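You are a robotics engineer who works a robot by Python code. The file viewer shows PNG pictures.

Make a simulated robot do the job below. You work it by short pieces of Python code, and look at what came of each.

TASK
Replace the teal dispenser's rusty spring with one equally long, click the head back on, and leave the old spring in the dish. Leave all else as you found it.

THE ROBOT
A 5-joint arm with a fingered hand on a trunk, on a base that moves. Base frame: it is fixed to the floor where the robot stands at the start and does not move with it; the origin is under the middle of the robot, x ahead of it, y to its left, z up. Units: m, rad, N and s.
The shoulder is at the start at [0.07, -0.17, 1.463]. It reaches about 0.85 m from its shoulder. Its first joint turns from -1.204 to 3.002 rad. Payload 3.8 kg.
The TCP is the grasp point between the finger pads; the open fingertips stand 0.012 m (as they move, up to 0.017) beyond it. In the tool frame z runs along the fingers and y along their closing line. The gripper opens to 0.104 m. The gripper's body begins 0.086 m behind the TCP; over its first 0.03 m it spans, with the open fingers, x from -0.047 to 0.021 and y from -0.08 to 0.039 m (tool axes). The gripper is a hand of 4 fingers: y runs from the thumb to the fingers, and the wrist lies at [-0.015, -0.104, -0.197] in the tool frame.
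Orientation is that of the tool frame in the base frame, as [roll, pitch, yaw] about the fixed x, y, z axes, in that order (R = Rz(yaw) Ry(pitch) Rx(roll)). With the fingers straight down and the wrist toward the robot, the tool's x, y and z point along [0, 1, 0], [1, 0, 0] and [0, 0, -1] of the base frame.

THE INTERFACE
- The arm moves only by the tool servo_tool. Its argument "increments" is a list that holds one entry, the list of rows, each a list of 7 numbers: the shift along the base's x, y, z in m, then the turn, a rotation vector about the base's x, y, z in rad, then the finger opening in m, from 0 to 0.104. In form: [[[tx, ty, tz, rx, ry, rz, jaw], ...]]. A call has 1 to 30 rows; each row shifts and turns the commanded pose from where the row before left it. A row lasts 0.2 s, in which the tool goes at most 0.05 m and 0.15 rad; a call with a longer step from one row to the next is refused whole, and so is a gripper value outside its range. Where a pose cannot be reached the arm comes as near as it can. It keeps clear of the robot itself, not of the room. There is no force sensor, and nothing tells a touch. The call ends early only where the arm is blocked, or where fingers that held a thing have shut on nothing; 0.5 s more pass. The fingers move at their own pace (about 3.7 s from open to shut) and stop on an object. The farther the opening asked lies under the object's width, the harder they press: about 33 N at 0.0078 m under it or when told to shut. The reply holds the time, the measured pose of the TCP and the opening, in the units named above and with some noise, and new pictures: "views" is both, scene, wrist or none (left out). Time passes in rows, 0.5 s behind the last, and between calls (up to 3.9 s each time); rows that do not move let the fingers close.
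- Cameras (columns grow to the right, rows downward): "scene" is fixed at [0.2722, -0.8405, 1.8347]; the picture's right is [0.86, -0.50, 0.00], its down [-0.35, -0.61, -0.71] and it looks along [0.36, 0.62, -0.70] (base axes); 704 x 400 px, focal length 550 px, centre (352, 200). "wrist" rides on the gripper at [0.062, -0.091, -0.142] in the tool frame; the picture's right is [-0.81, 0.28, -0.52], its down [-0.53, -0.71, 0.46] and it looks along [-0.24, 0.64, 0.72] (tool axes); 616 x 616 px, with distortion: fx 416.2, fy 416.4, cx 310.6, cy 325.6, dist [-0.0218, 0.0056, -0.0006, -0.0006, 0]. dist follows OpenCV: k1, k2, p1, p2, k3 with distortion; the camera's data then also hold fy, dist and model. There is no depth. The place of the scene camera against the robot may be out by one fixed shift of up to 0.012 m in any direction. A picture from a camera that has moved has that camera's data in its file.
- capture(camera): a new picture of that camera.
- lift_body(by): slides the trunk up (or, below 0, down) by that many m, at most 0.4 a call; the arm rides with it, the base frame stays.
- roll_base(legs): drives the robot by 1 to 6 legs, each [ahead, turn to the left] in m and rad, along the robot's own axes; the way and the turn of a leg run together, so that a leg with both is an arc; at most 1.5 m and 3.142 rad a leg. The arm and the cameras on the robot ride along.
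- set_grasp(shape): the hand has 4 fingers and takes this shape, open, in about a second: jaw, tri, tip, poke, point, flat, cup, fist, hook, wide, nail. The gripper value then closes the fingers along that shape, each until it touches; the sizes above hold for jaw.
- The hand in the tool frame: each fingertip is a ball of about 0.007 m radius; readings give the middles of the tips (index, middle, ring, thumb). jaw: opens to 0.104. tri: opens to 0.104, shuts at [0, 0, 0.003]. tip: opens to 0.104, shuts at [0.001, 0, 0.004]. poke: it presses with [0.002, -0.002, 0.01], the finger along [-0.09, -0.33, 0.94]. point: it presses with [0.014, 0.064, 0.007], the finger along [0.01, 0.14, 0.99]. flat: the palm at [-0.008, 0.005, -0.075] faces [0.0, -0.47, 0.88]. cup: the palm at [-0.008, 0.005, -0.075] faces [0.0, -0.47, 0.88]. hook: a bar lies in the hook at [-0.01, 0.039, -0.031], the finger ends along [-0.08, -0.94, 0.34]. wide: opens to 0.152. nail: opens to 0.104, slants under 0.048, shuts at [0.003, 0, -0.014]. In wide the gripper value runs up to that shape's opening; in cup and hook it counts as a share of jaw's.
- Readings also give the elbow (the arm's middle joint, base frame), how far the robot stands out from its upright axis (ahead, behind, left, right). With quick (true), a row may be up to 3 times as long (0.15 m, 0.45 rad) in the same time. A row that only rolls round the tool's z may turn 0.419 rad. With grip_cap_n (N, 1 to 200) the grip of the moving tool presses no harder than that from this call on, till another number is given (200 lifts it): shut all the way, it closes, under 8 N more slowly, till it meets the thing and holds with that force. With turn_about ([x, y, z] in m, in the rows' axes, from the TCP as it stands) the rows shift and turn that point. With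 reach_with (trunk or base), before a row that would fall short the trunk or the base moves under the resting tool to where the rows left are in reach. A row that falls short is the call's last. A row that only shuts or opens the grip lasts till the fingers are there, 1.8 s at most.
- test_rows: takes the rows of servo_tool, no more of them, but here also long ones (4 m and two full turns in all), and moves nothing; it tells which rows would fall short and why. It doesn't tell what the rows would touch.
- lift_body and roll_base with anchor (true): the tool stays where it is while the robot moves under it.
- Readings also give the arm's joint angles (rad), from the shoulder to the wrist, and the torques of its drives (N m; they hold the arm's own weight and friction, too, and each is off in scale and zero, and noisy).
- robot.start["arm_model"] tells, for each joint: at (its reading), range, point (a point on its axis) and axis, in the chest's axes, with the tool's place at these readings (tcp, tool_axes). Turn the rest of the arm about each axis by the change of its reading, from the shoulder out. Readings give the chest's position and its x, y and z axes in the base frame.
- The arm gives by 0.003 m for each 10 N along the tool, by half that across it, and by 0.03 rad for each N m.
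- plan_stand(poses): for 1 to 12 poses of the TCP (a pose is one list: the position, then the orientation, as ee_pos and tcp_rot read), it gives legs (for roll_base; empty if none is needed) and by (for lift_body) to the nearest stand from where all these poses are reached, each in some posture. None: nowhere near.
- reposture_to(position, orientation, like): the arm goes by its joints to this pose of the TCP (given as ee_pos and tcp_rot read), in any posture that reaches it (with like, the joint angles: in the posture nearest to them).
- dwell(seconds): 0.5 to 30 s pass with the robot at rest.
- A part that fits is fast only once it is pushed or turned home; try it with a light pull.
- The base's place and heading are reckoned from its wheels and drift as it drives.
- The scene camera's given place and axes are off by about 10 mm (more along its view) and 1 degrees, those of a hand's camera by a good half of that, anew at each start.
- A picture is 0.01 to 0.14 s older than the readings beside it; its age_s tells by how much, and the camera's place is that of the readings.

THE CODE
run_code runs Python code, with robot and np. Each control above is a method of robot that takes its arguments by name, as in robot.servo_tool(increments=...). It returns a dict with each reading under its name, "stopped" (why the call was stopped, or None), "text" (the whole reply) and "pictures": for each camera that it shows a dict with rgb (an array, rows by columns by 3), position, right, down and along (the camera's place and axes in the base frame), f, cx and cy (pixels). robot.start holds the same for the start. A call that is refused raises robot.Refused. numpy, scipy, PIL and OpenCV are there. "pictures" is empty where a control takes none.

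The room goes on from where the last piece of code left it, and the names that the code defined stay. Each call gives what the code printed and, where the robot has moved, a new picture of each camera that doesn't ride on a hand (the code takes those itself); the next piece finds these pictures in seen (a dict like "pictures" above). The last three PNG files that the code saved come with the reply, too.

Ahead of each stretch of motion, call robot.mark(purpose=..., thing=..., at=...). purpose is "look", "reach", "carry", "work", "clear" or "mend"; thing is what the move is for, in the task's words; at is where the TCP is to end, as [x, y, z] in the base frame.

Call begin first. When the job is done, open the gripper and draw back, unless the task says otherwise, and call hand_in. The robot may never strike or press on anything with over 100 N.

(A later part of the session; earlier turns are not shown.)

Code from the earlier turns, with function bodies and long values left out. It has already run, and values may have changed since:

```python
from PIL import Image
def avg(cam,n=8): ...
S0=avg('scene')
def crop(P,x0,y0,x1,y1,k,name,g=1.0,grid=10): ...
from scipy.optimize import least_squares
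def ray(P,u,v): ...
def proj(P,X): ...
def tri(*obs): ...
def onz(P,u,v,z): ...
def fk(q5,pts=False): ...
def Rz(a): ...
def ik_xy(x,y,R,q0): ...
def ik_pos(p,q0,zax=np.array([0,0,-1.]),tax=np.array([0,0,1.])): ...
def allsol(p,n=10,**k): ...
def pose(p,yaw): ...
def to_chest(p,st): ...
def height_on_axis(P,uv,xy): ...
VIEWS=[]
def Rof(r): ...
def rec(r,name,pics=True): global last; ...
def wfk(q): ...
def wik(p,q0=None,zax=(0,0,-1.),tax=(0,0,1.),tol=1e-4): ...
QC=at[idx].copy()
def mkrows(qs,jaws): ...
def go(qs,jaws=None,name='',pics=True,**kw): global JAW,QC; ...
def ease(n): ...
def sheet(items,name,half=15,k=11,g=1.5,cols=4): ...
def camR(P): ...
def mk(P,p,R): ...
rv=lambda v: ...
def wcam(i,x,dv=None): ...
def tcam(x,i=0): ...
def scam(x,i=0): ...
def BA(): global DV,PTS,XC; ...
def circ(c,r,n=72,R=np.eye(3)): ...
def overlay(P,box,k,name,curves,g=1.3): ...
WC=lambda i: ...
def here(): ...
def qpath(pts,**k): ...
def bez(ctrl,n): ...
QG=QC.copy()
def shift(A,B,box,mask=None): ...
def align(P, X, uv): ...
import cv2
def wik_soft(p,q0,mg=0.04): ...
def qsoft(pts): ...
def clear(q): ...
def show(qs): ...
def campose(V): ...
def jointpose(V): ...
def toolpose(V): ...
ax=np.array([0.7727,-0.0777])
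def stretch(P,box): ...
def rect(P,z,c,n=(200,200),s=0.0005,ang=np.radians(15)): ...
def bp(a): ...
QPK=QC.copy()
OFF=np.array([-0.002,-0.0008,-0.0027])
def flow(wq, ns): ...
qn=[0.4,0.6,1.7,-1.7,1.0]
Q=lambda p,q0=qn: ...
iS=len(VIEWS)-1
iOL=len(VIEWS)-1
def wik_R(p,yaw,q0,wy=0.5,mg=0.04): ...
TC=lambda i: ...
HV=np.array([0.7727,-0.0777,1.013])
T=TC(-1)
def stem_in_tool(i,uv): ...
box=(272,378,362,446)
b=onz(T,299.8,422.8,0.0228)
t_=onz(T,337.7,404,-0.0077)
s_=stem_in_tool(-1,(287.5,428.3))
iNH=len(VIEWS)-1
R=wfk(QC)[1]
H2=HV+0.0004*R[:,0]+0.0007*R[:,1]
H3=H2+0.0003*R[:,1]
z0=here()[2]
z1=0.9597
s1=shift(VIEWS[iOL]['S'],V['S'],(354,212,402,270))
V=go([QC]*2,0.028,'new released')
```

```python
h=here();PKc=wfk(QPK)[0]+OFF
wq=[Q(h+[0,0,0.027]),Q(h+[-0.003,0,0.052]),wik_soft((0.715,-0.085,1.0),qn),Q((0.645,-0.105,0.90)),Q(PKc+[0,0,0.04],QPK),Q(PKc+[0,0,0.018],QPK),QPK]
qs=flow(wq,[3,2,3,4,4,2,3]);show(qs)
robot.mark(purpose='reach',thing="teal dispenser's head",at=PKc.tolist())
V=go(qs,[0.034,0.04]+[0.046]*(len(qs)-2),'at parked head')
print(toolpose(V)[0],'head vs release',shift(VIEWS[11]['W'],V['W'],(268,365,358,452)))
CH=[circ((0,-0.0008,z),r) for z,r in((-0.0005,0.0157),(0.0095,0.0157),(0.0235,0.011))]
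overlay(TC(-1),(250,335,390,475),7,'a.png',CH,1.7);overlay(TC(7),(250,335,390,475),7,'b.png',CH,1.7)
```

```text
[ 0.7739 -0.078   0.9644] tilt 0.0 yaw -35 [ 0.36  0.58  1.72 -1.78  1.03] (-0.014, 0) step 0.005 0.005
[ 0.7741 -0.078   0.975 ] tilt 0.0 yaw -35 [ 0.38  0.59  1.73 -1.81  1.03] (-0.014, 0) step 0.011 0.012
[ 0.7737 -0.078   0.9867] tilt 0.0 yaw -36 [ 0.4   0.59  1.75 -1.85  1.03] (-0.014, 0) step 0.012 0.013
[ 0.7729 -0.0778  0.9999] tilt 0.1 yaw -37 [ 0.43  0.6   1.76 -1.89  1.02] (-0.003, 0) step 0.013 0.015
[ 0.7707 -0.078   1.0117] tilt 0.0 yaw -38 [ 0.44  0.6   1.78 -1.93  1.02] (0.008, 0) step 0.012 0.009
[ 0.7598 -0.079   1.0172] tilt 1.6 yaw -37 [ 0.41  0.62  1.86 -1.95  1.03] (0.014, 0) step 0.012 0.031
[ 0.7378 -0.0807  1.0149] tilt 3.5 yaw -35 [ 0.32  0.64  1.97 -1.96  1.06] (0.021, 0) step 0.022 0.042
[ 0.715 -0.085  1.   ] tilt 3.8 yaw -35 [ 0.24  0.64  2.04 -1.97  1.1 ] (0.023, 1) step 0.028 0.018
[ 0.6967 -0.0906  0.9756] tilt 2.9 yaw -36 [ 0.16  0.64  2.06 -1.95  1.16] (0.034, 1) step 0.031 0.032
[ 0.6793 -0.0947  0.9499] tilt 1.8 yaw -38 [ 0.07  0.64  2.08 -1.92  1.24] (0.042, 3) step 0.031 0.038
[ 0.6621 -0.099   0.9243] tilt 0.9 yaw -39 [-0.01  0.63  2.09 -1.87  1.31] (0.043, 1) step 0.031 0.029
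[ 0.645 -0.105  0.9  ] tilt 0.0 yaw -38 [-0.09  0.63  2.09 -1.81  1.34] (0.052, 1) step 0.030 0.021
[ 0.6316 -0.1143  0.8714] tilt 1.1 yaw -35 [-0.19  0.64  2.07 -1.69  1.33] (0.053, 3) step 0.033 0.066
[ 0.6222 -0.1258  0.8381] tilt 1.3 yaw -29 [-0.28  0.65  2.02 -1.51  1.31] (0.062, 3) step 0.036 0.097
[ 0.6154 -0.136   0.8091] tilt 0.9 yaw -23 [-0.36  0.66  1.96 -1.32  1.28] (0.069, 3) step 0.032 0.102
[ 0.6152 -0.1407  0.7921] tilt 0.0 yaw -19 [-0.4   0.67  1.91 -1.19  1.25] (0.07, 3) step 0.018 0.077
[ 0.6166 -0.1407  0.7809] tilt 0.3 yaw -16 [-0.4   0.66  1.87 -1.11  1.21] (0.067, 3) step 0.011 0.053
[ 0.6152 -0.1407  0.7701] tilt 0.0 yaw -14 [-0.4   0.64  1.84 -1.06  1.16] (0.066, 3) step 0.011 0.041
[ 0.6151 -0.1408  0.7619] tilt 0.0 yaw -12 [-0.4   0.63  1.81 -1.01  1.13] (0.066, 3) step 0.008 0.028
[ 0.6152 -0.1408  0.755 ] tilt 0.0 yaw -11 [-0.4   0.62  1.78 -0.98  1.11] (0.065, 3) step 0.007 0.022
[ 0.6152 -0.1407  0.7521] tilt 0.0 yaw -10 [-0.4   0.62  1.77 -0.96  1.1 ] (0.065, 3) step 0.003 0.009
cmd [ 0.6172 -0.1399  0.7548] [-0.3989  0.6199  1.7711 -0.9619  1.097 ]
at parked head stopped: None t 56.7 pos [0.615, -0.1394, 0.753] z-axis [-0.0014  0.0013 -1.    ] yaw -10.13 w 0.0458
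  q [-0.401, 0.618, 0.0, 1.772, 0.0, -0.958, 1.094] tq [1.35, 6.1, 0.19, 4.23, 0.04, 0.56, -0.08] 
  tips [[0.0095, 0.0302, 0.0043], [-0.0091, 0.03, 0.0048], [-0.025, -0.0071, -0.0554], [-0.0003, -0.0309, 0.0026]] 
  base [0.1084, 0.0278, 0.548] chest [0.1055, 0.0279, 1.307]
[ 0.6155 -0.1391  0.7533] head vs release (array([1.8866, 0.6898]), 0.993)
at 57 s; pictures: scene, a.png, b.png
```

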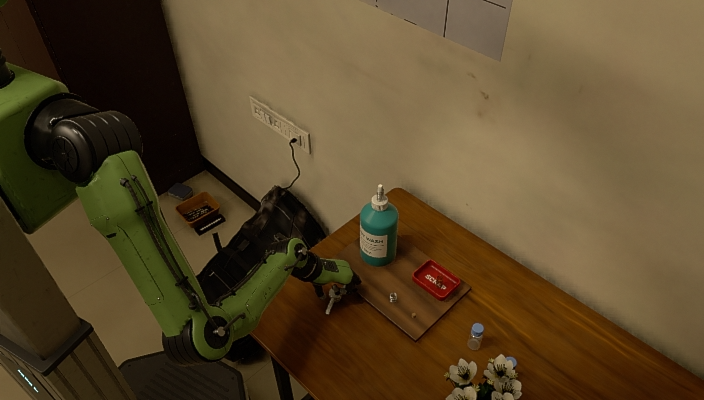

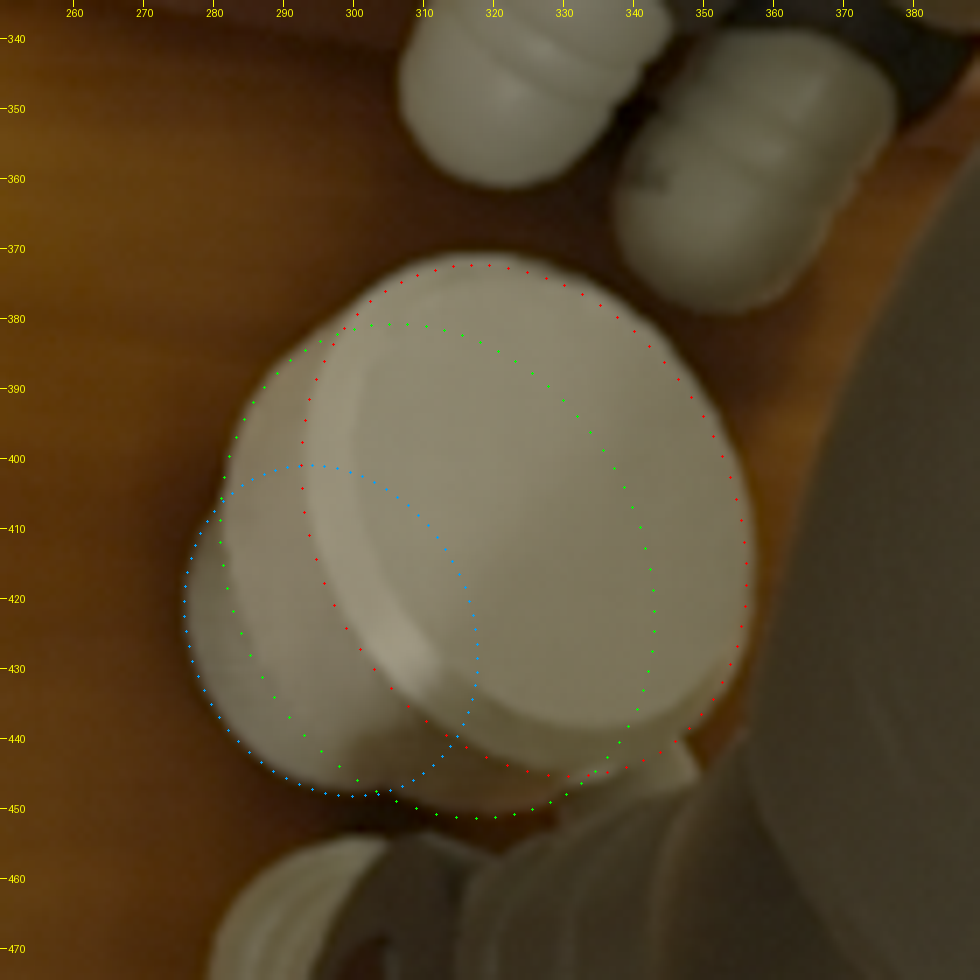

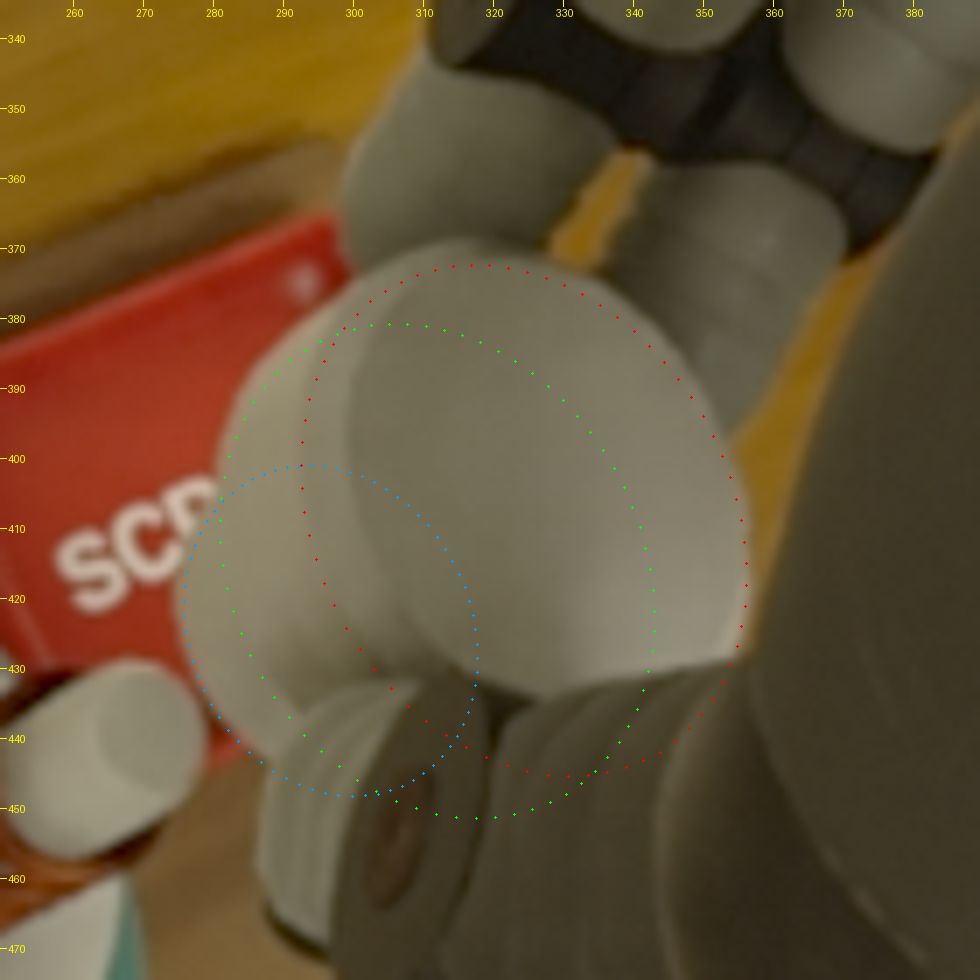

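```python
iPH=len(VIEWS)-1
V=go([QC]*2,0.0,'head regripped',grip_cap_n=20)
print(toolpose(V)[0],'vs view 8',shift(VIEWS[8]['W'],V['W'],(268,365,358,428)),shift(VIEWS[8]['W'],V['W'],(345,505,395,550)))
overlay(TC(-1),(250,335,390,475),7,'a.png',CH,1.7)
```

```text
cmd [ 0.6172 -0.1399  0.7548] [-0.3989  0.6199  1.7711 -0.9619  1.097 ]
head regripped stopped: None t 58.6 pos [0.6148, -0.1396, 0.753] z-axis [-0.0014  0.0013 -1.    ] yaw -10.13 w 0.0249
  q [-0.403, 0.618, 0.0, 1.772, 0.0, -0.958, 1.094] tq [2.09, 6.09, 0.26, 4.4, 0.09, 0.44, -0.01] 
  tips [[0.0094, 0.0182, 0.0031], [-0.0096, 0.0193, 0.0033], [-0.0246, -0.007, -0.0607], [-0.0003, -0.0199, 0.0034]] 
  base [0.1084, 0.0278, 0.548] chest [0.1055, 0.0278, 1.3069]
[ 0.615  -0.1394  0.7531] vs view 8 (array([2.6185, 2.3511]), 0.944) (array([4.5775, 0.0727]), 0.978)
at 59 s; pictures: scene, a.png
```

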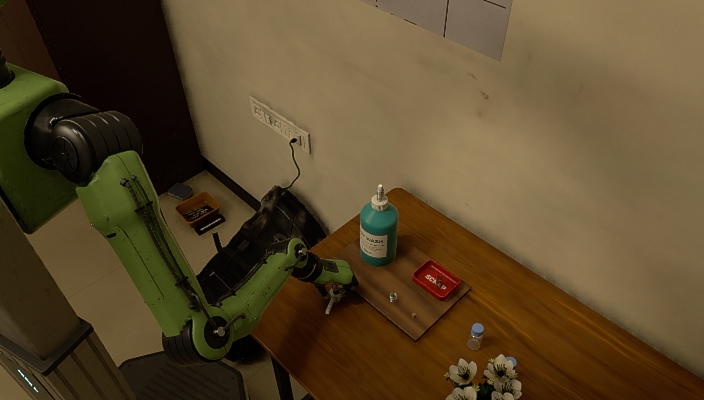

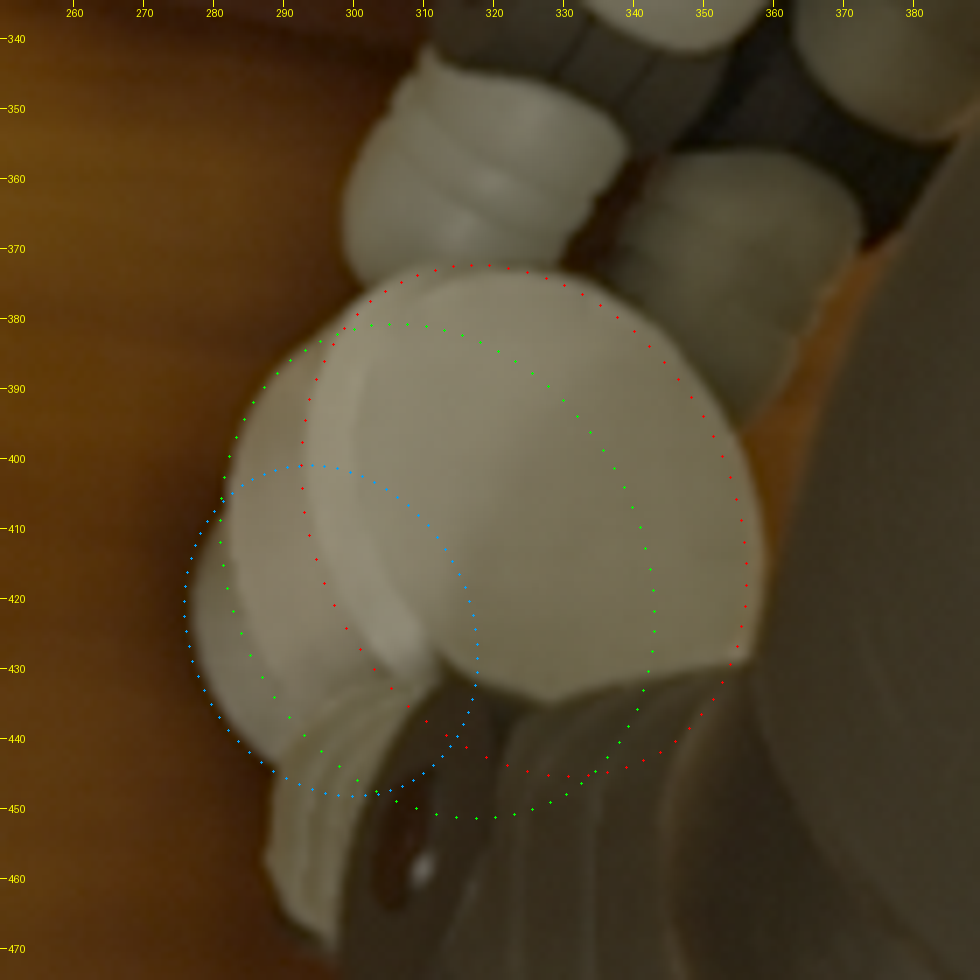

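```python
iHG=len(VIEWS)-1
Rh=wfk(QG)[1]
HH=np.array([0.7727,-0.0777,1.016])+0.0009*Rh[:,0]+0.0008*Rh[:,1]
h=here()
wq=[Q(h+[0,0,0.03],QC),Q((0.643,-0.105,0.90)),wik_soft((0.715,-0.086,1.012),qn),wik_soft(HH+[-0.008,0,0.012],qn),Q(HH)]
qs=flow(wq,[3,4,4,3,3]);show(qs)
robot.mark(purpose='carry',thing="teal dispenser's head",at=[*HH[:2].tolist(),0.992])
V=go(qs,0.0,'head over stem');iHH=len(VIEWS)-1
print(toolpose(V)[0],'bottle',shift(VIEWS[iOL]['S'],V['S'],(354,212,402,270)))
overlay(TC(-1),(235,355,375,485),7.5,'a.png',CH,1.5)
crop(V['S'],355,158,402,205,19,'b.png',1.4)
```

```text
[ 0.6167 -0.1411  0.7581] tilt 0.2 yaw -11 [-0.4   0.63  1.79 -0.99  1.12] (0.064, 3) step 0.006 0.017
[ 0.6181 -0.1413  0.7707] tilt 0.4 yaw -14 [-0.4   0.65  1.83 -1.05  1.17] (0.065, 3) step 0.013 0.040
[ 0.6152 -0.1407  0.7821] tilt 0.0 yaw -17 [-0.4   0.66  1.88 -1.13  1.21] (0.068, 3) step 0.012 0.050
[ 0.6152 -0.135   0.8002] tilt 0.8 yaw -21 [-0.37  0.65  1.94 -1.27  1.25] (0.067, 3) step 0.019 0.081
[ 0.6219 -0.1245  0.8326] tilt 1.2 yaw -28 [-0.29  0.64  2.01 -1.47  1.3 ] (0.06, 3) step 0.035 0.116
[ 0.6304 -0.1137  0.8697] tilt 1.0 yaw -34 [-0.19  0.63  2.07 -1.68  1.33] (0.053, 3) step 0.040 0.113
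[ 0.643 -0.105  0.9  ] tilt 0.0 yaw -38 [-0.1   0.63  2.1  -1.81  1.34] (0.053, 1) step 0.034 0.074
[ 0.6606 -0.0995  0.9254] tilt 1.1 yaw -39 [-0.02  0.64  2.1  -1.87  1.31] (0.045, 1) step 0.031 0.020
[ 0.6786 -0.0961  0.9539] tilt 2.5 yaw -37 [ 0.07  0.65  2.09 -1.92  1.23] (0.043, 3) step 0.034 0.043
[ 0.6966 -0.0925  0.9835] tilt 4.2 yaw -34 [ 0.15  0.66  2.09 -1.95  1.13] (0.035, 1) step 0.035 0.053
[ 0.715 -0.086  1.012] tilt 5.6 yaw -33 [ 0.24  0.66  2.08 -1.97  1.07] (0.031, 1) step 0.035 0.045
[ 0.7368 -0.08    1.0298] tilt 5.5 yaw -33 [ 0.32  0.65  2.02 -1.97  1.04] (0.034, 0) step 0.029 0.023
[ 0.7571 -0.0776  1.0332] tilt 3.2 yaw -35 [ 0.41  0.63  1.91 -1.97  1.01] (0.03, 0) step 0.021 0.052
[ 0.7659 -0.0775  1.028 ] tilt 1.0 yaw -36 [ 0.45  0.61  1.83 -1.97  1.  ] (0.025, 0) step 0.010 0.047
[ 0.7683 -0.0782  1.0216] tilt 0.5 yaw -37 [ 0.45  0.61  1.8  -1.96  1.  ] (0.018, 0) step 0.007 0.018
[ 0.772  -0.0778  1.0175] tilt 0.2 yaw -37 [ 0.46  0.6   1.78 -1.94  1.01] (0.014, 0) step 0.006 0.007
[ 0.7739 -0.0775  1.016 ] tilt 0.0 yaw -37 [ 0.46  0.6   1.77 -1.93  1.01] (0.013, 0) step 0.002 0.004
cmd [ 0.7759 -0.0767  1.0187] [ 0.457   0.6033  1.7738 -1.9303  1.0088]
head over stem stopped: None t 62.3 pos [0.7748, -0.0776, 1.0162] z-axis [-0.0011 -0.0004 -1.    ] yaw -37.00 w 0.022
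  q [0.45, 0.602, 0.0, 1.775, 0.0, -1.927, 1.009] tq [11.11, 5.86, 0.12, 4.22, 0.06, 0.58, -0.06] 
  tips [[0.0094, 0.0182, 0.0031], [-0.0096, 0.0193, 0.0033], [-0.0248, -0.004, -0.0659], [-0.0003, -0.0199, 0.0034]] 
  base [0.1084, 0.0278, 0.548] chest [0.1057, 0.0279, 1.307]
[ 0.7744 -0.0769  1.0156] bottle (array([-0.0116,  0.0541]), 0.997)
at 62 s; pictures: scene, a.png, b.png
```

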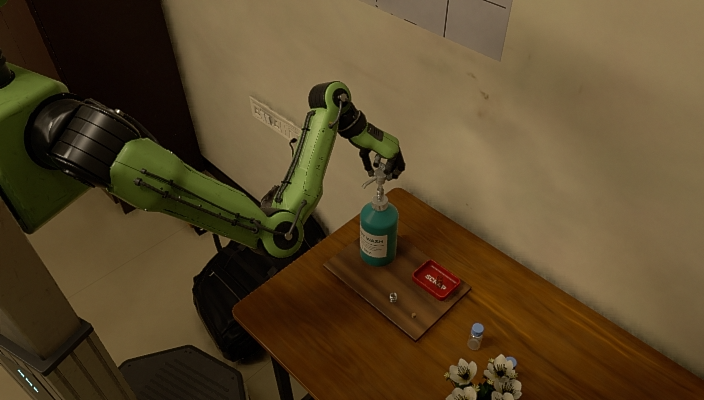

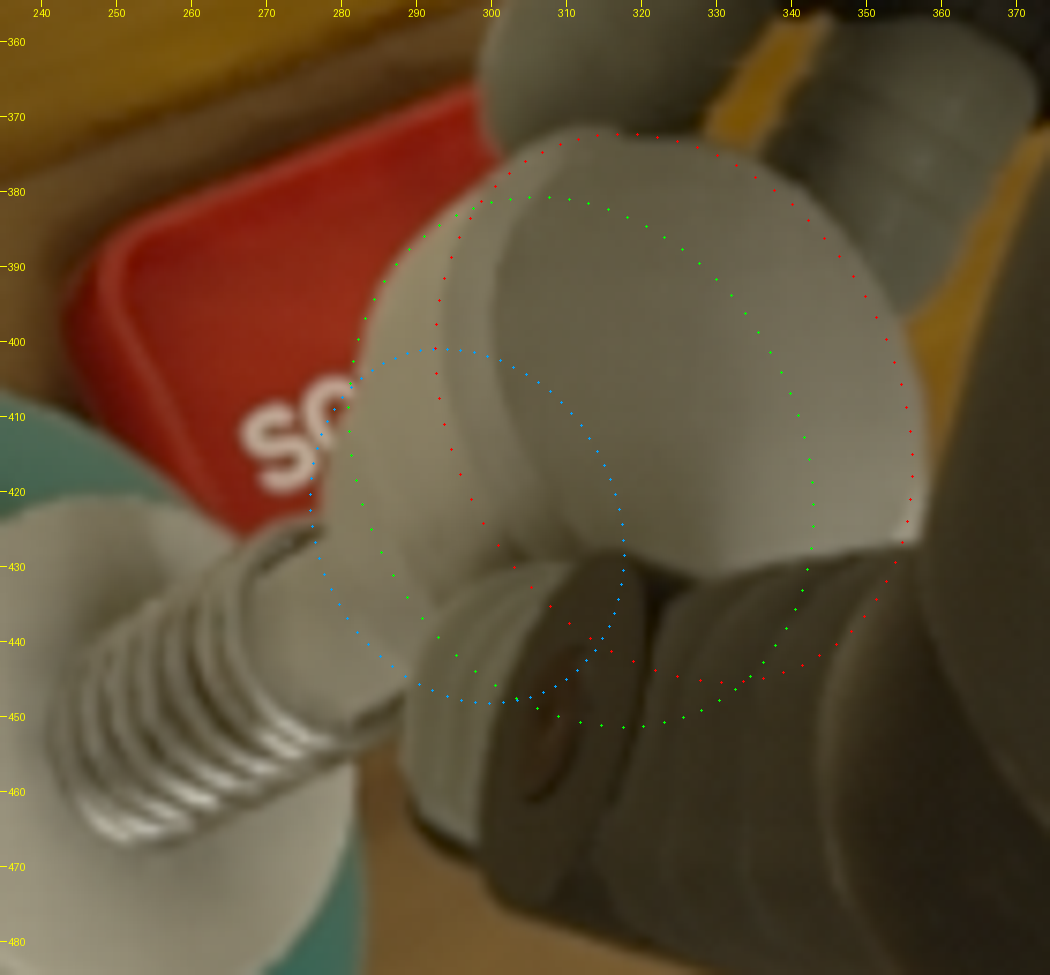

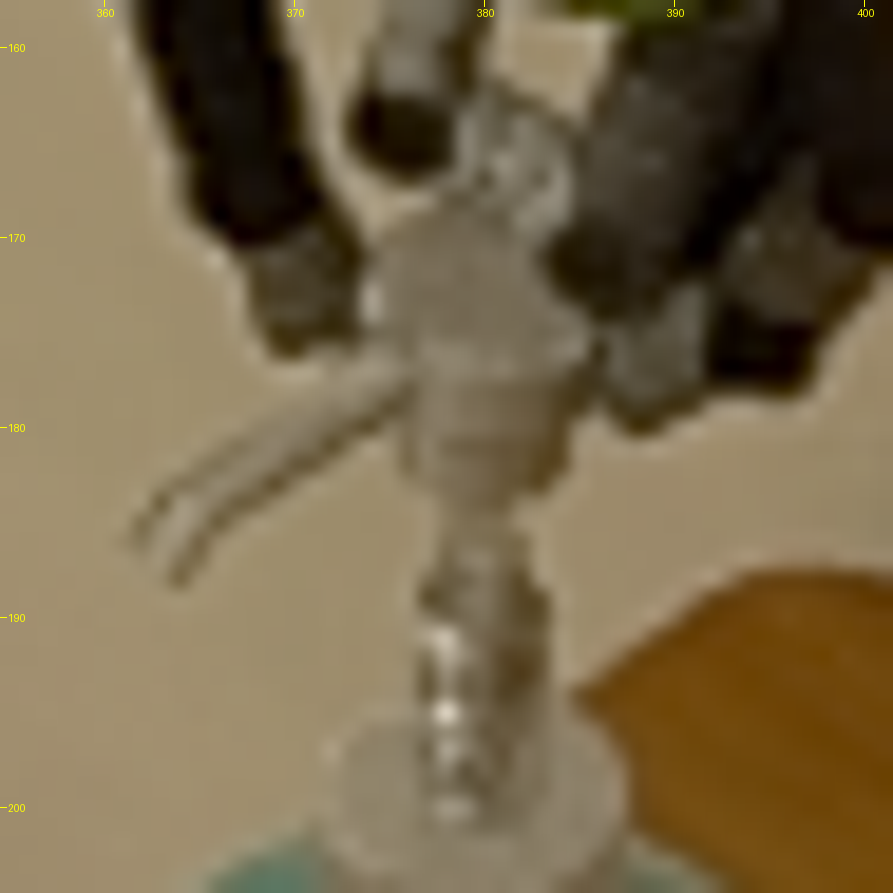

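```python
def collar_uv(i):
    # match a top-down rectified patch of the collar and shoulder against view iS
    def rc(j):
        a=rect(WC(j),0.9357,ax,(150,150),0.0004,0).mean(2);return a
    A,B=rc(4),rc(i)
    m=np.zeros((150,150),np.uint8);ii,jj=np.mgrid[:150,:150];x=(ii-75)*0.4;y=(jj-75)*0.4;r=np.hypot(x,y);an=np.degrees(np.arctan2(y,x))
    m[(r>14)&(r<21.5)&(an>-10)&(an<150)]=1
    M=np.eye(2,3,dtype=np.float32);cc,M=cv2.findTransformECC(A.astype(np.float32),B.astype(np.float32),M,cv2.MOTION_TRANSLATION,(3,200,1e-6),m,3)
    X=np.array([ax[0]+M[1,2]*0.0004,ax[1]+M[0,2]*0.0004,0.9357]);return proj(WC(i),X)[0],cc
for i in (4,5,6,7,12,14,19,20,iHH):
    uv,cc=collar_uv(i);p,R=toolpose(VIEWS[i]);c=onz(TC(i),*uv,p[2]-0.9357);print(i,VIEWS[i]['name'],uv,round(cc,2),'stem top in tool',c+R.T@[0,0,0.0445])
hub0=proj(T,(0,-0.0008,0.0235))[0]
for i in (4,5,6,7,iHG,iHH):
    try: print(i,shift(VIEWS[7]['W'],VIEWS[i]['W'],(292,374,350,424)),shift(VIEWS[7]['W'],VIEWS[i]['W'],(355,508,390,548)))
    except Exception as e: print(i,'x')
print(onz(T,*(hub0+[1.6,-0.3]),0.0235),onz(T,*(hub0+[-1.3,-1.5]),0.0235))
box=(262,385,312,455)
ims=[]
for i in (5,6,7,iHH):
    overlay(stretch(TC(i),box),box,7,'/tmp/x.bmp',CH,0.6);ims.append(np.array(Image.open('/tmp/x.bmp')))
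Image.fromarray(np.hstack(ims)).save('a.png')
```

```text
4 at head [265.9159 439.1386] 1.0 stem top in tool [0.0008 0.0004 0.0114]
5 head gripped [265.801  440.8723] 0.97 stem top in tool [ 0.0003 -0.      0.0123]
6 pull 11 [258.2458 447.8506] 0.96 stem top in tool [-0.0004 -0.001   0.0222]
7 head up [237.7598 459.0552] 0.93 stem top in tool [ 0.0001 -0.0009  0.0497]
12 at old spring [290.0016 427.6964] 0.76 stem top in tool [ 0.0028 -0.0044 -0.0211]
14 old lifted [254.9628 448.7397] 0.86 stem top in tool [-0.0019  0.002   0.0323]
19 new over stem [250.7914 450.8596] 0.89 stem top in tool [-0.0008  0.0006  0.0341]
20 new entering [266.8155 443.8728] 0.95 stem top in tool [-0.0014 -0.0005  0.0139]
25 head over stem [252.3669 453.8277] 0.92 stem top in tool [-0.0027  0.      0.0354]
4 (array([ 0.9751, -2.3082]), 0.952) (array([0.2722, 8.6116]), 0.757)
5 (array([ 1.1386, -0.1524]), 0.962) (array([ 1.0214, -0.3581]), 0.99)
6 (array([ 0.1788, -0.1718]), 0.978) (array([-0.0375,  0.1164]), 0.993)
7 (array([0., 0.]), 1.0) (array([0., 0.]), 1.0)
24 (array([2.9362, 2.2408]), 0.355) (array([1.6255, 2.2194]), 0.975)
25 (array([1.3967, 1.4165]), 0.965) (array([1.0936, 2.009 ]), 0.992)
[-0.0007 -0.0003  0.0235] [ 0.0008 -0.0005  0.0235]
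at 62 s; pictures: a.png
```

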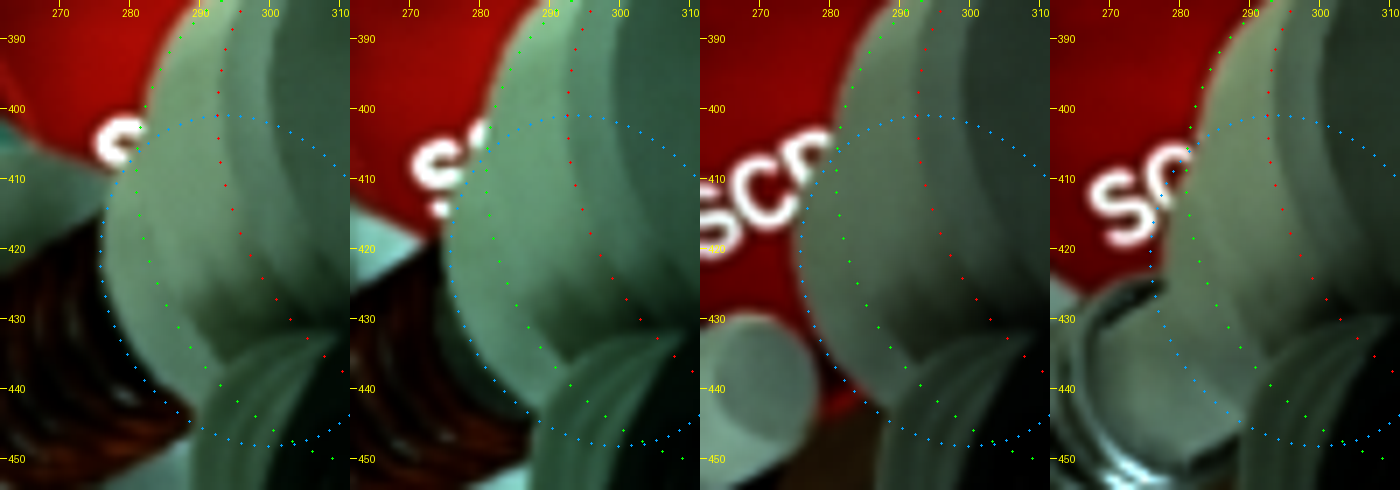

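```python
R=wfk(QC)[1];H4=HH-0.0011*R[:,0]-0.0001*R[:,1]
V=go(qpath([(H4[0],H4[1],z) for z in (1.012,1.008,1.005,1.002,0.9995,0.9975)]),0.0,'head entering')
def status(V):
    print('tcp',toolpose(V)[0],'target',here(),'\n bottle',shift(VIEWS[iOL]['S'],V['S'],(354,212,402,270)),'\n head in hand',shift(VIEWS[iHH]['W'],V['W'],(292,374,350,424)),shift(VIEWS[iHH]['W'],V['W'],(355,508,390,548)))
    a=shift(VIEWS[5]['W'],V['W'],(292,374,350,424));c=shift(VIEWS[5]['W'],V['W'],(212,395,250,488))
    print(' vs seated: head',a,'collar',c,'spout(scene)',shift(VIEWS[5]['S'],V['S'],(357,187,372,200)))
status(V)
overlay(TC(-1),(210,355,375,495),6.5,'a.png',[],1.5)
crop(V['S'],355,163,402,210,19,'b.png',1.4)
```

```text
cmd [ 0.7751 -0.0775  1.0002] [ 0.4191  0.5977  1.7605 -1.8816  1.0246]
head entering stopped: None t 63.8 pos [0.7742, -0.0769, 0.9974] z-axis [-0.0013  0.001  -1.    ] yaw -36.89 w 0.022
  q [0.414, 0.597, 0.0, 1.761, 0.0, -1.878, 1.026] tq [10.27, 6.03, 0.18, 3.95, 0.06, 0.55, -0.01] 
  tips [[0.0094, 0.0182, 0.0031], [-0.0096, 0.0193, 0.0033], [-0.0248, -0.004, -0.0659], [-0.0003, -0.0199, 0.0034]] 
  base [0.1084, 0.0278, 0.548] chest [0.1055, 0.0278, 1.307]
tcp [ 0.774  -0.0774  0.9977] target [ 0.7731 -0.0783  0.9975] 
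 bottle (array([0.0134, 0.065 ]), 0.995) 
 head in hand (array([0.1067, 0.0356]), 0.995) (array([0.2054, 0.204 ]), 0.995)
Traceback (most recent call last):
  File "code50", line 8, in <module>
    status(V)
    ~~~~~~^^^
  File "code50", line 7, in status
    print(' vs seated: head',a,'collar',c,'spout(scene)',shift(VIEWS[5]['S'],V['S'],(357,187,372,200)))
                                                         ~~~~~^^^^^^^^^^^^^^^^^^^^^^^^^^^^^^^^^^^^^^^^
  File "code19", line 9, in shift
    cc,M=cv2.findTransformECC(g(A)[y0:y1,x0:x1].copy(),g(B),M,cv2.MOTION_TRANSLATION,(3,100,1e-6),None,1)
         ~~~~~~~~~~~~~~~~~~~~^^^^^^^^^^^^^^^^^^^^^^^^^^^^^^^^^^^^^^^^^^^^^^^^^^^^^^^^^^^^^^^^^^^^^^^^^^^^
cv2.error: OpenCV(4.12.0) /io/opencv/modules/video/src/ecc.cpp:589: error: (-7:Iterations do not converge) The algorithm stopped before its convergence. The correlation is going to be minimized. Images may be uncorrelated or non-overlapped in function 'findTransformECC'
at 64 s; pictures: scene
```

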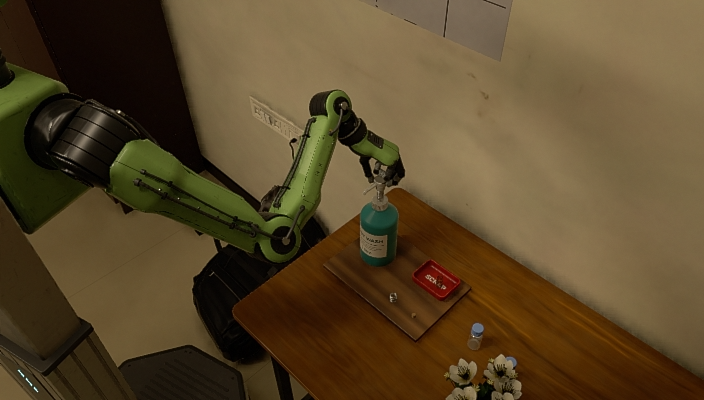

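```python
_shift=shift
def shift(*a):
    try: return _shift(*a)
    except Exception: return (np.array([np.nan,np.nan]),0)
robot.mark(purpose='work',thing="teal dispenser's head",at=[*H4[:2].tolist(),0.99])
V=go(qpath([(H4[0],H4[1],z) for z in (0.9955,0.9935,0.9915,0.9895,0.988)]),0.0,'head pressed')
status(V)
overlay(TC(-1),(210,355,375,495),6.5,'a.png',[],1.5)
crop(V['S'],355,163,402,210,19,'b.png',1.4)
```

```text
cmd [ 0.7751 -0.0775  0.9907] [ 0.4012  0.594   1.7515 -1.8534  1.0283]
head pressed stopped: None t 65.0 pos [0.7725, -0.077, 0.9941] z-axis [ 0.0075  0.0007 -1.    ] yaw -36.26 w 0.022
  q [0.4, 0.597, 0.0, 1.761, 0.0, -1.857, 1.03] tq [6.68, 4.49, -0.05, 2.63, 0.07, -0.14, -0.08] 
  tips [[0.0094, 0.0182, 0.0031], [-0.0096, 0.0193, 0.0033], [-0.0248, -0.004, -0.0659], [-0.0003, -0.0199, 0.0034]] 
  base [0.1084, 0.0278, 0.548] chest [0.104, 0.0274, 1.3082]
tcp [ 0.773  -0.0775  0.9945] target [ 0.7731 -0.0783  0.988 ] 
 bottle (array([-0.0163,  0.0494]), 0.996) 
 head in hand (array([ 0.8611, -0.4759]), 0.987) (array([-0.313,  0.026]), 0.99)
 vs seated: head (array([1.1766, 1.1101]), 0.965) collar (array([1.3038, 2.1927]), 0.988) spout(scene) (array([nan, nan]), 0)
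at 65 s; pictures: scene, a.png, b.png
```

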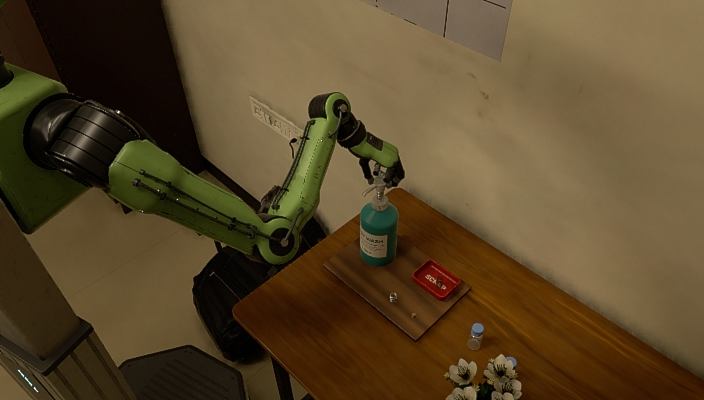

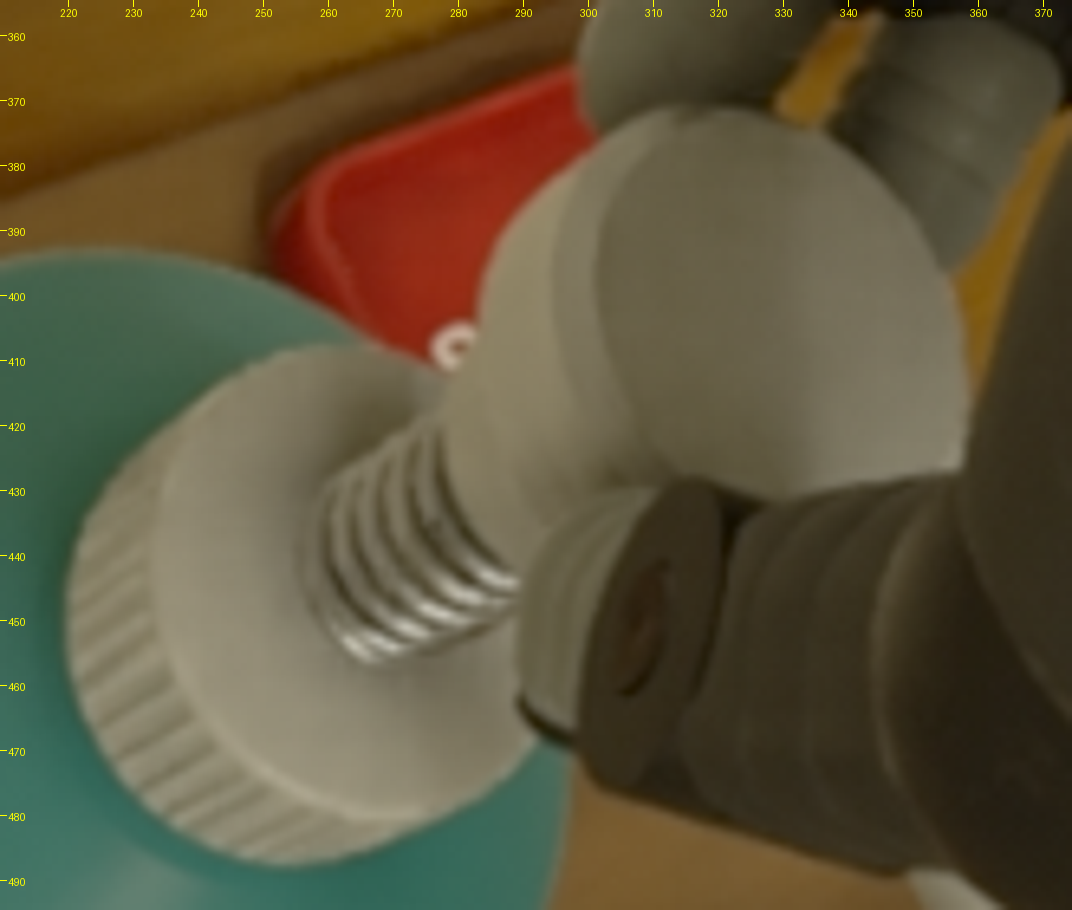

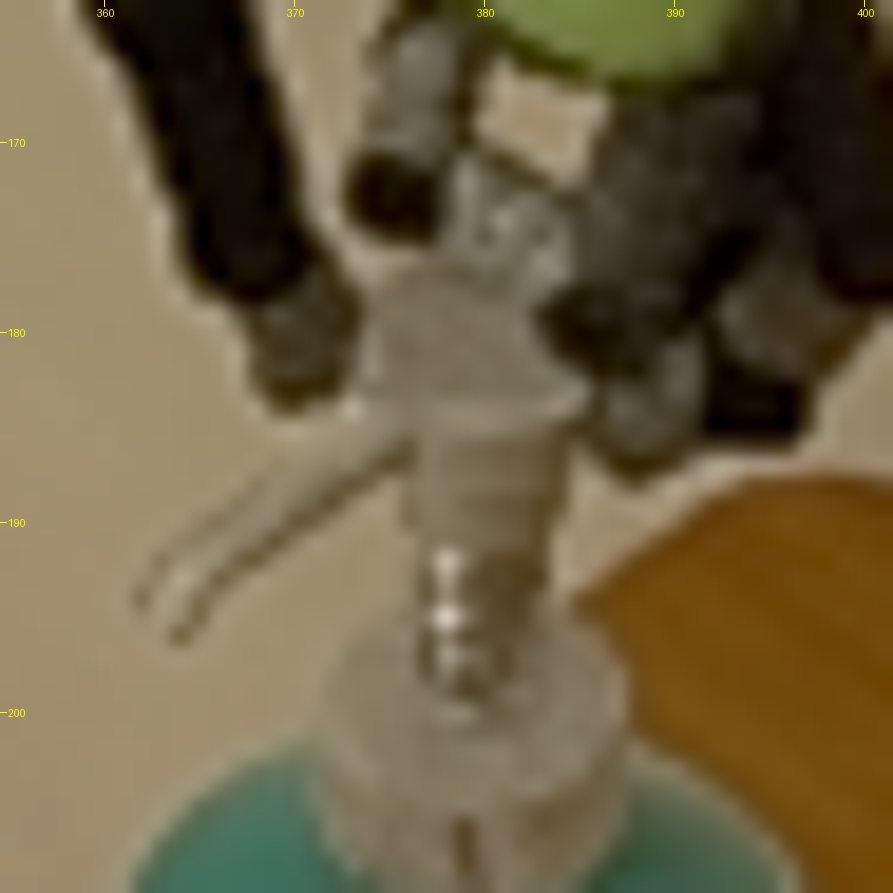

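```python
from scipy.ndimage import map_coordinates, gaussian_filter
def edgefit(P,c,r,angs,w=0.0013,sign=None):
    # shift of a circle (in its plane) that puts it on the strongest edge
    g=gaussian_filter(np.asarray(P['rgb'],float),(0.6,0.6,0));A=[];B=[]
    s=np.linspace(-w,w,53)
    for a in np.radians(angs):
        n=np.array([np.cos(a),np.sin(a),0]);uv=proj(P,np.array(c)+np.outer(r+s,n))
        v=np.stack([map_coordinates(g[...,k],[uv[:,1],uv[:,0]],order=3) for k in range(3)],1)
        d=np.linalg.norm(np.gradient(v,axis=0),axis=1);k=np.argmax(d)
        if 1<k<51: A.append(n[:2]);B.append(s[k])
    A=np.array(A);B=np.array(B);x=least_squares(lambda x:(A@x-B)*1e3,[0,0],loss='soft_l1',f_scale=0.1,x_scale=1e-3)
    return np.array(c)+[*x.x,0],np.median(np.abs(x.fun))
def headh(i):
    P=WC(i);c=np.array([*ax,0.921])
    for w in (0.003,0.0015): c,e1=edgefit(P,c,0.019,np.arange(40,170,4),w)
    h=np.array([c[0],c[1],0.9845])
    for w in (0.003,0.0012): h,e2=edgefit(P,h,0.0157,np.arange(15,70,2),w)
    t=np.array([c[0],c[1],0.995])
    for w in (0.0016,0.001): t,e3=edgefit(P,t,0.0137,np.arange(20,150,3),w)
    d=P['position']-t;u=d[:2]/np.linalg.norm(d[:2]);k=d[2]/np.linalg.norm(d[:2]);n=np.array([np.cos(0.74),np.sin(0.74)])
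    print(i,VIEWS[i]['name'],'dz top %.2f mm'%(-1e3*k*np.dot((t-c)[:2],u)),'side %.2f'%(1e3*np.cross([*u,0],t-c)[2]),'dz rim %.2f'%(-1e3*k*np.dot((h-c)[:2],n)/np.dot(u,n)),np.round([e1,e2,e3],2))
for i in (4,5,len(VIEWS)-1): headh(i)
```

```text
4 at head dz top 1.83 mm side -0.14 dz rim -0.14 [0.04 0.03 0.06]
5 head gripped dz top 2.03 mm side -0.18 dz rim -0.14 [0.04 0.03 0.07]
27 head pressed dz top -1.13 mm side 0.10 dz rim 0.09 [0.05 0.06 0.41]
at 65 s; pictures: none, as the robot has not moved
```

```python
V=go(qpath([(H4[0],H4[1],z) for z in (0.986,0.984,0.982)]),0.0,'head pressed2')
status(V);headh(len(VIEWS)-1)
overlay(TC(-1),(210,355,375,495),6.5,'a.png',[],1.5)
crop(V['S'],355,163,402,210,19,'b.png',1.4)
```

```text
cmd [ 0.7751 -0.0775  0.9847] [ 0.3901  0.5915  1.7454 -1.8352  1.03  ]
head pressed2 stopped: None t 65.8 pos [0.7725, -0.0779, 0.9926] z-axis [ 0.012   0.0036 -0.9999] yaw -36.20 w 0.0221
  q [0.394, 0.595, 0.0, 1.761, 0.0, -1.845, 1.035] tq [3.86, 2.3, 0.28, 0.57, 0.05, -0.68, -0.09] 
  tips [[0.0094, 0.0166, 0.0033], [-0.0096, 0.0193, 0.0033], [-0.0248, -0.004, -0.0659], [-0.0003, -0.0199, 0.0034]] 
  base [0.1084, 0.0278, 0.548] chest [0.1035, 0.0284, 1.3069]
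tcp [ 0.7731 -0.0774  0.9923] target [ 0.7731 -0.0783  0.982 ] 
 bottle (array([-0.013 ,  0.0506]), 0.996) 
 head in hand (array([ 1.9851, -1.0155]), 0.977) (array([ 0.6535, -0.172 ]), 0.99)
 vs seated: head (array([2.2838, 0.6294]), 0.961) collar (array([2.963 , 1.7516]), 0.989) spout(scene) (array([-0.4286, -0.3331]), 0.829)
28 head pressed2 dz top 2.06 mm side -0.19 dz rim -0.19 [0.06 0.03 0.07]
at 66 s; pictures: scene, a.png, b.png
```

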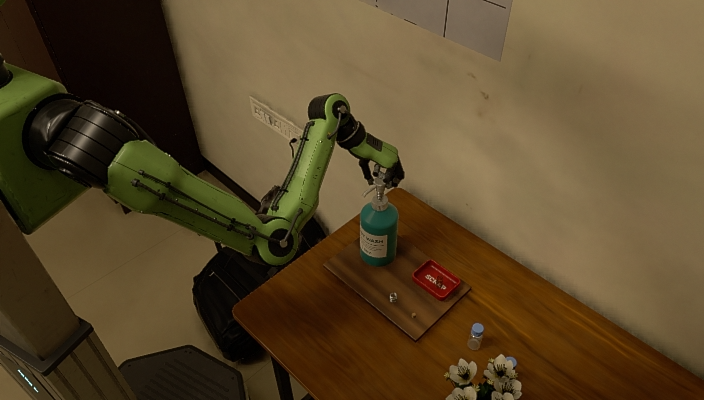

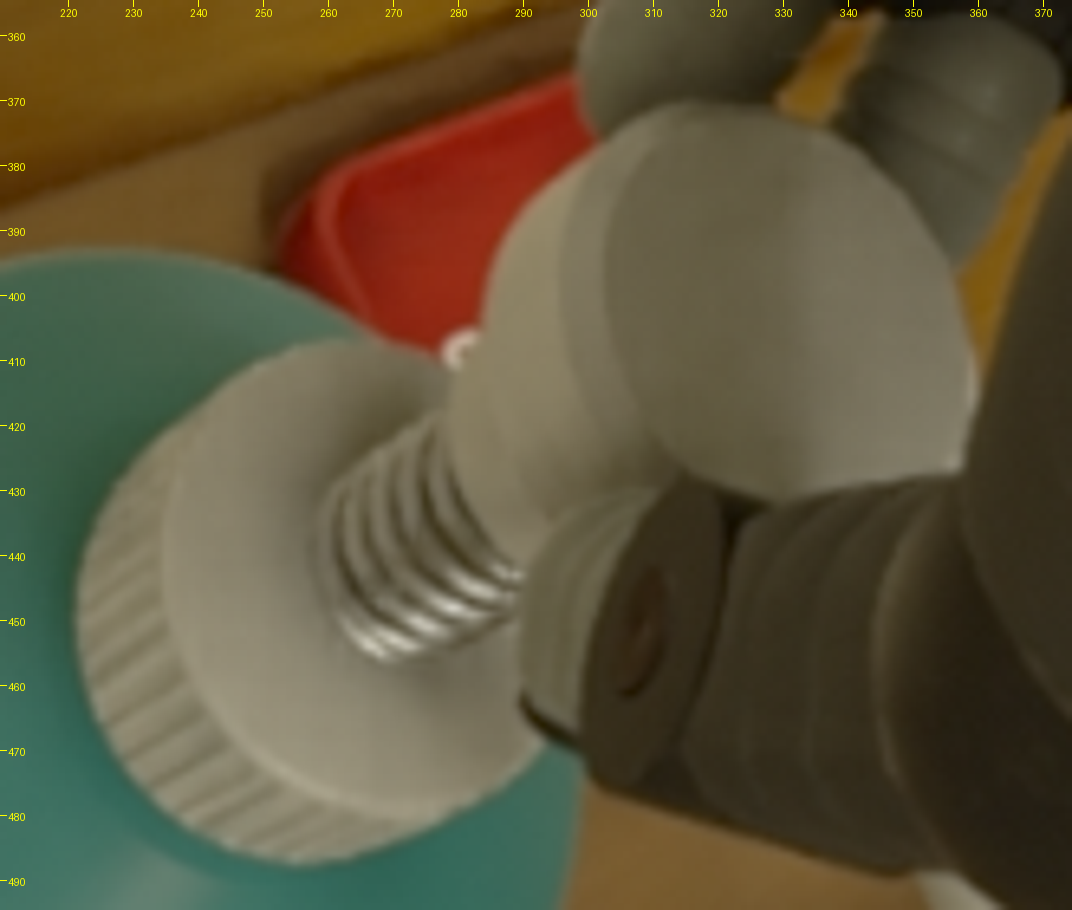

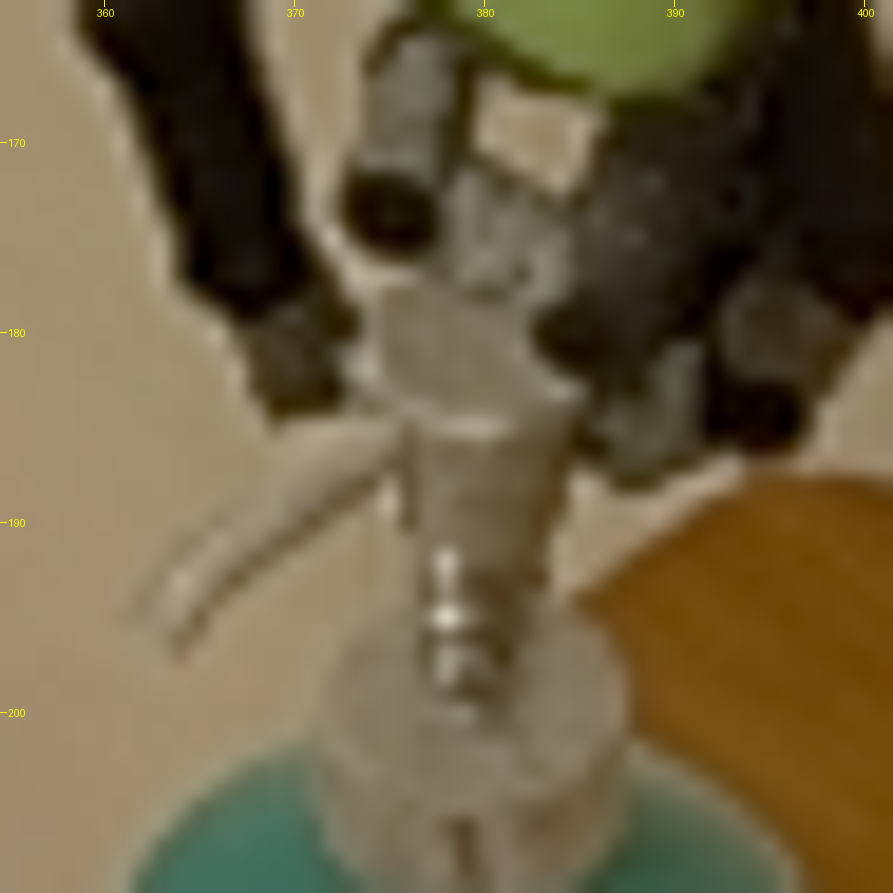

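```python
V=go(qpath([(H4[0],H4[1],z) for z in (0.986,0.990,0.993,0.9945,0.9956)]),0.0,'light pull')
status(V);headh(len(VIEWS)-1)
overlay(TC(-1),(210,355,375,495),6.5,'a.png',[],1.5)
crop(V['S'],355,163,402,210,19,'b.png',1.4)
```

```text
cmd [ 0.7751 -0.0775  0.9983] [ 0.4155  0.597   1.7587 -1.876   1.0254]
light pull stopped: None t 67.0 pos [0.7735, -0.078, 0.9946] z-axis [ 0.0001  0.0012 -1.    ] yaw -36.83 w 0.0217
  q [0.403, 0.597, 0.0, 1.765, 0.0, -1.871, 1.035] tq [12.84, 8.15, 0.0, 5.24, 0.08, 0.95, -0.03] 
  tips [[0.0094, 0.0166, 0.0033], [-0.0096, 0.0193, 0.0033], [-0.0248, -0.004, -0.0659], [-0.0003, -0.0199, 0.0034]] 
  base [0.1084, 0.0278, 0.548] chest [0.107, 0.0283, 1.3078]
tcp [ 0.7732 -0.078   0.9945] target [ 0.7731 -0.0783  0.9956] 
 bottle (array([0.0632, 0.0348]), 0.995) 
 head in hand (array([-0.2794,  0.5586]), 0.985) (array([-2.1565, -0.0843]), 0.991)
 vs seated: head (array([-0.0816,  2.0864]), 0.958) collar (array([1.1595, 1.5512]), 0.988) spout(scene) (array([-0.4367, -0.0904]), 0.771)
29 light pull dz top 2.13 mm side -0.11 dz rim -0.21 [0.   0.03 0.13]
at 67 s; pictures: scene, a.png, b.png
```

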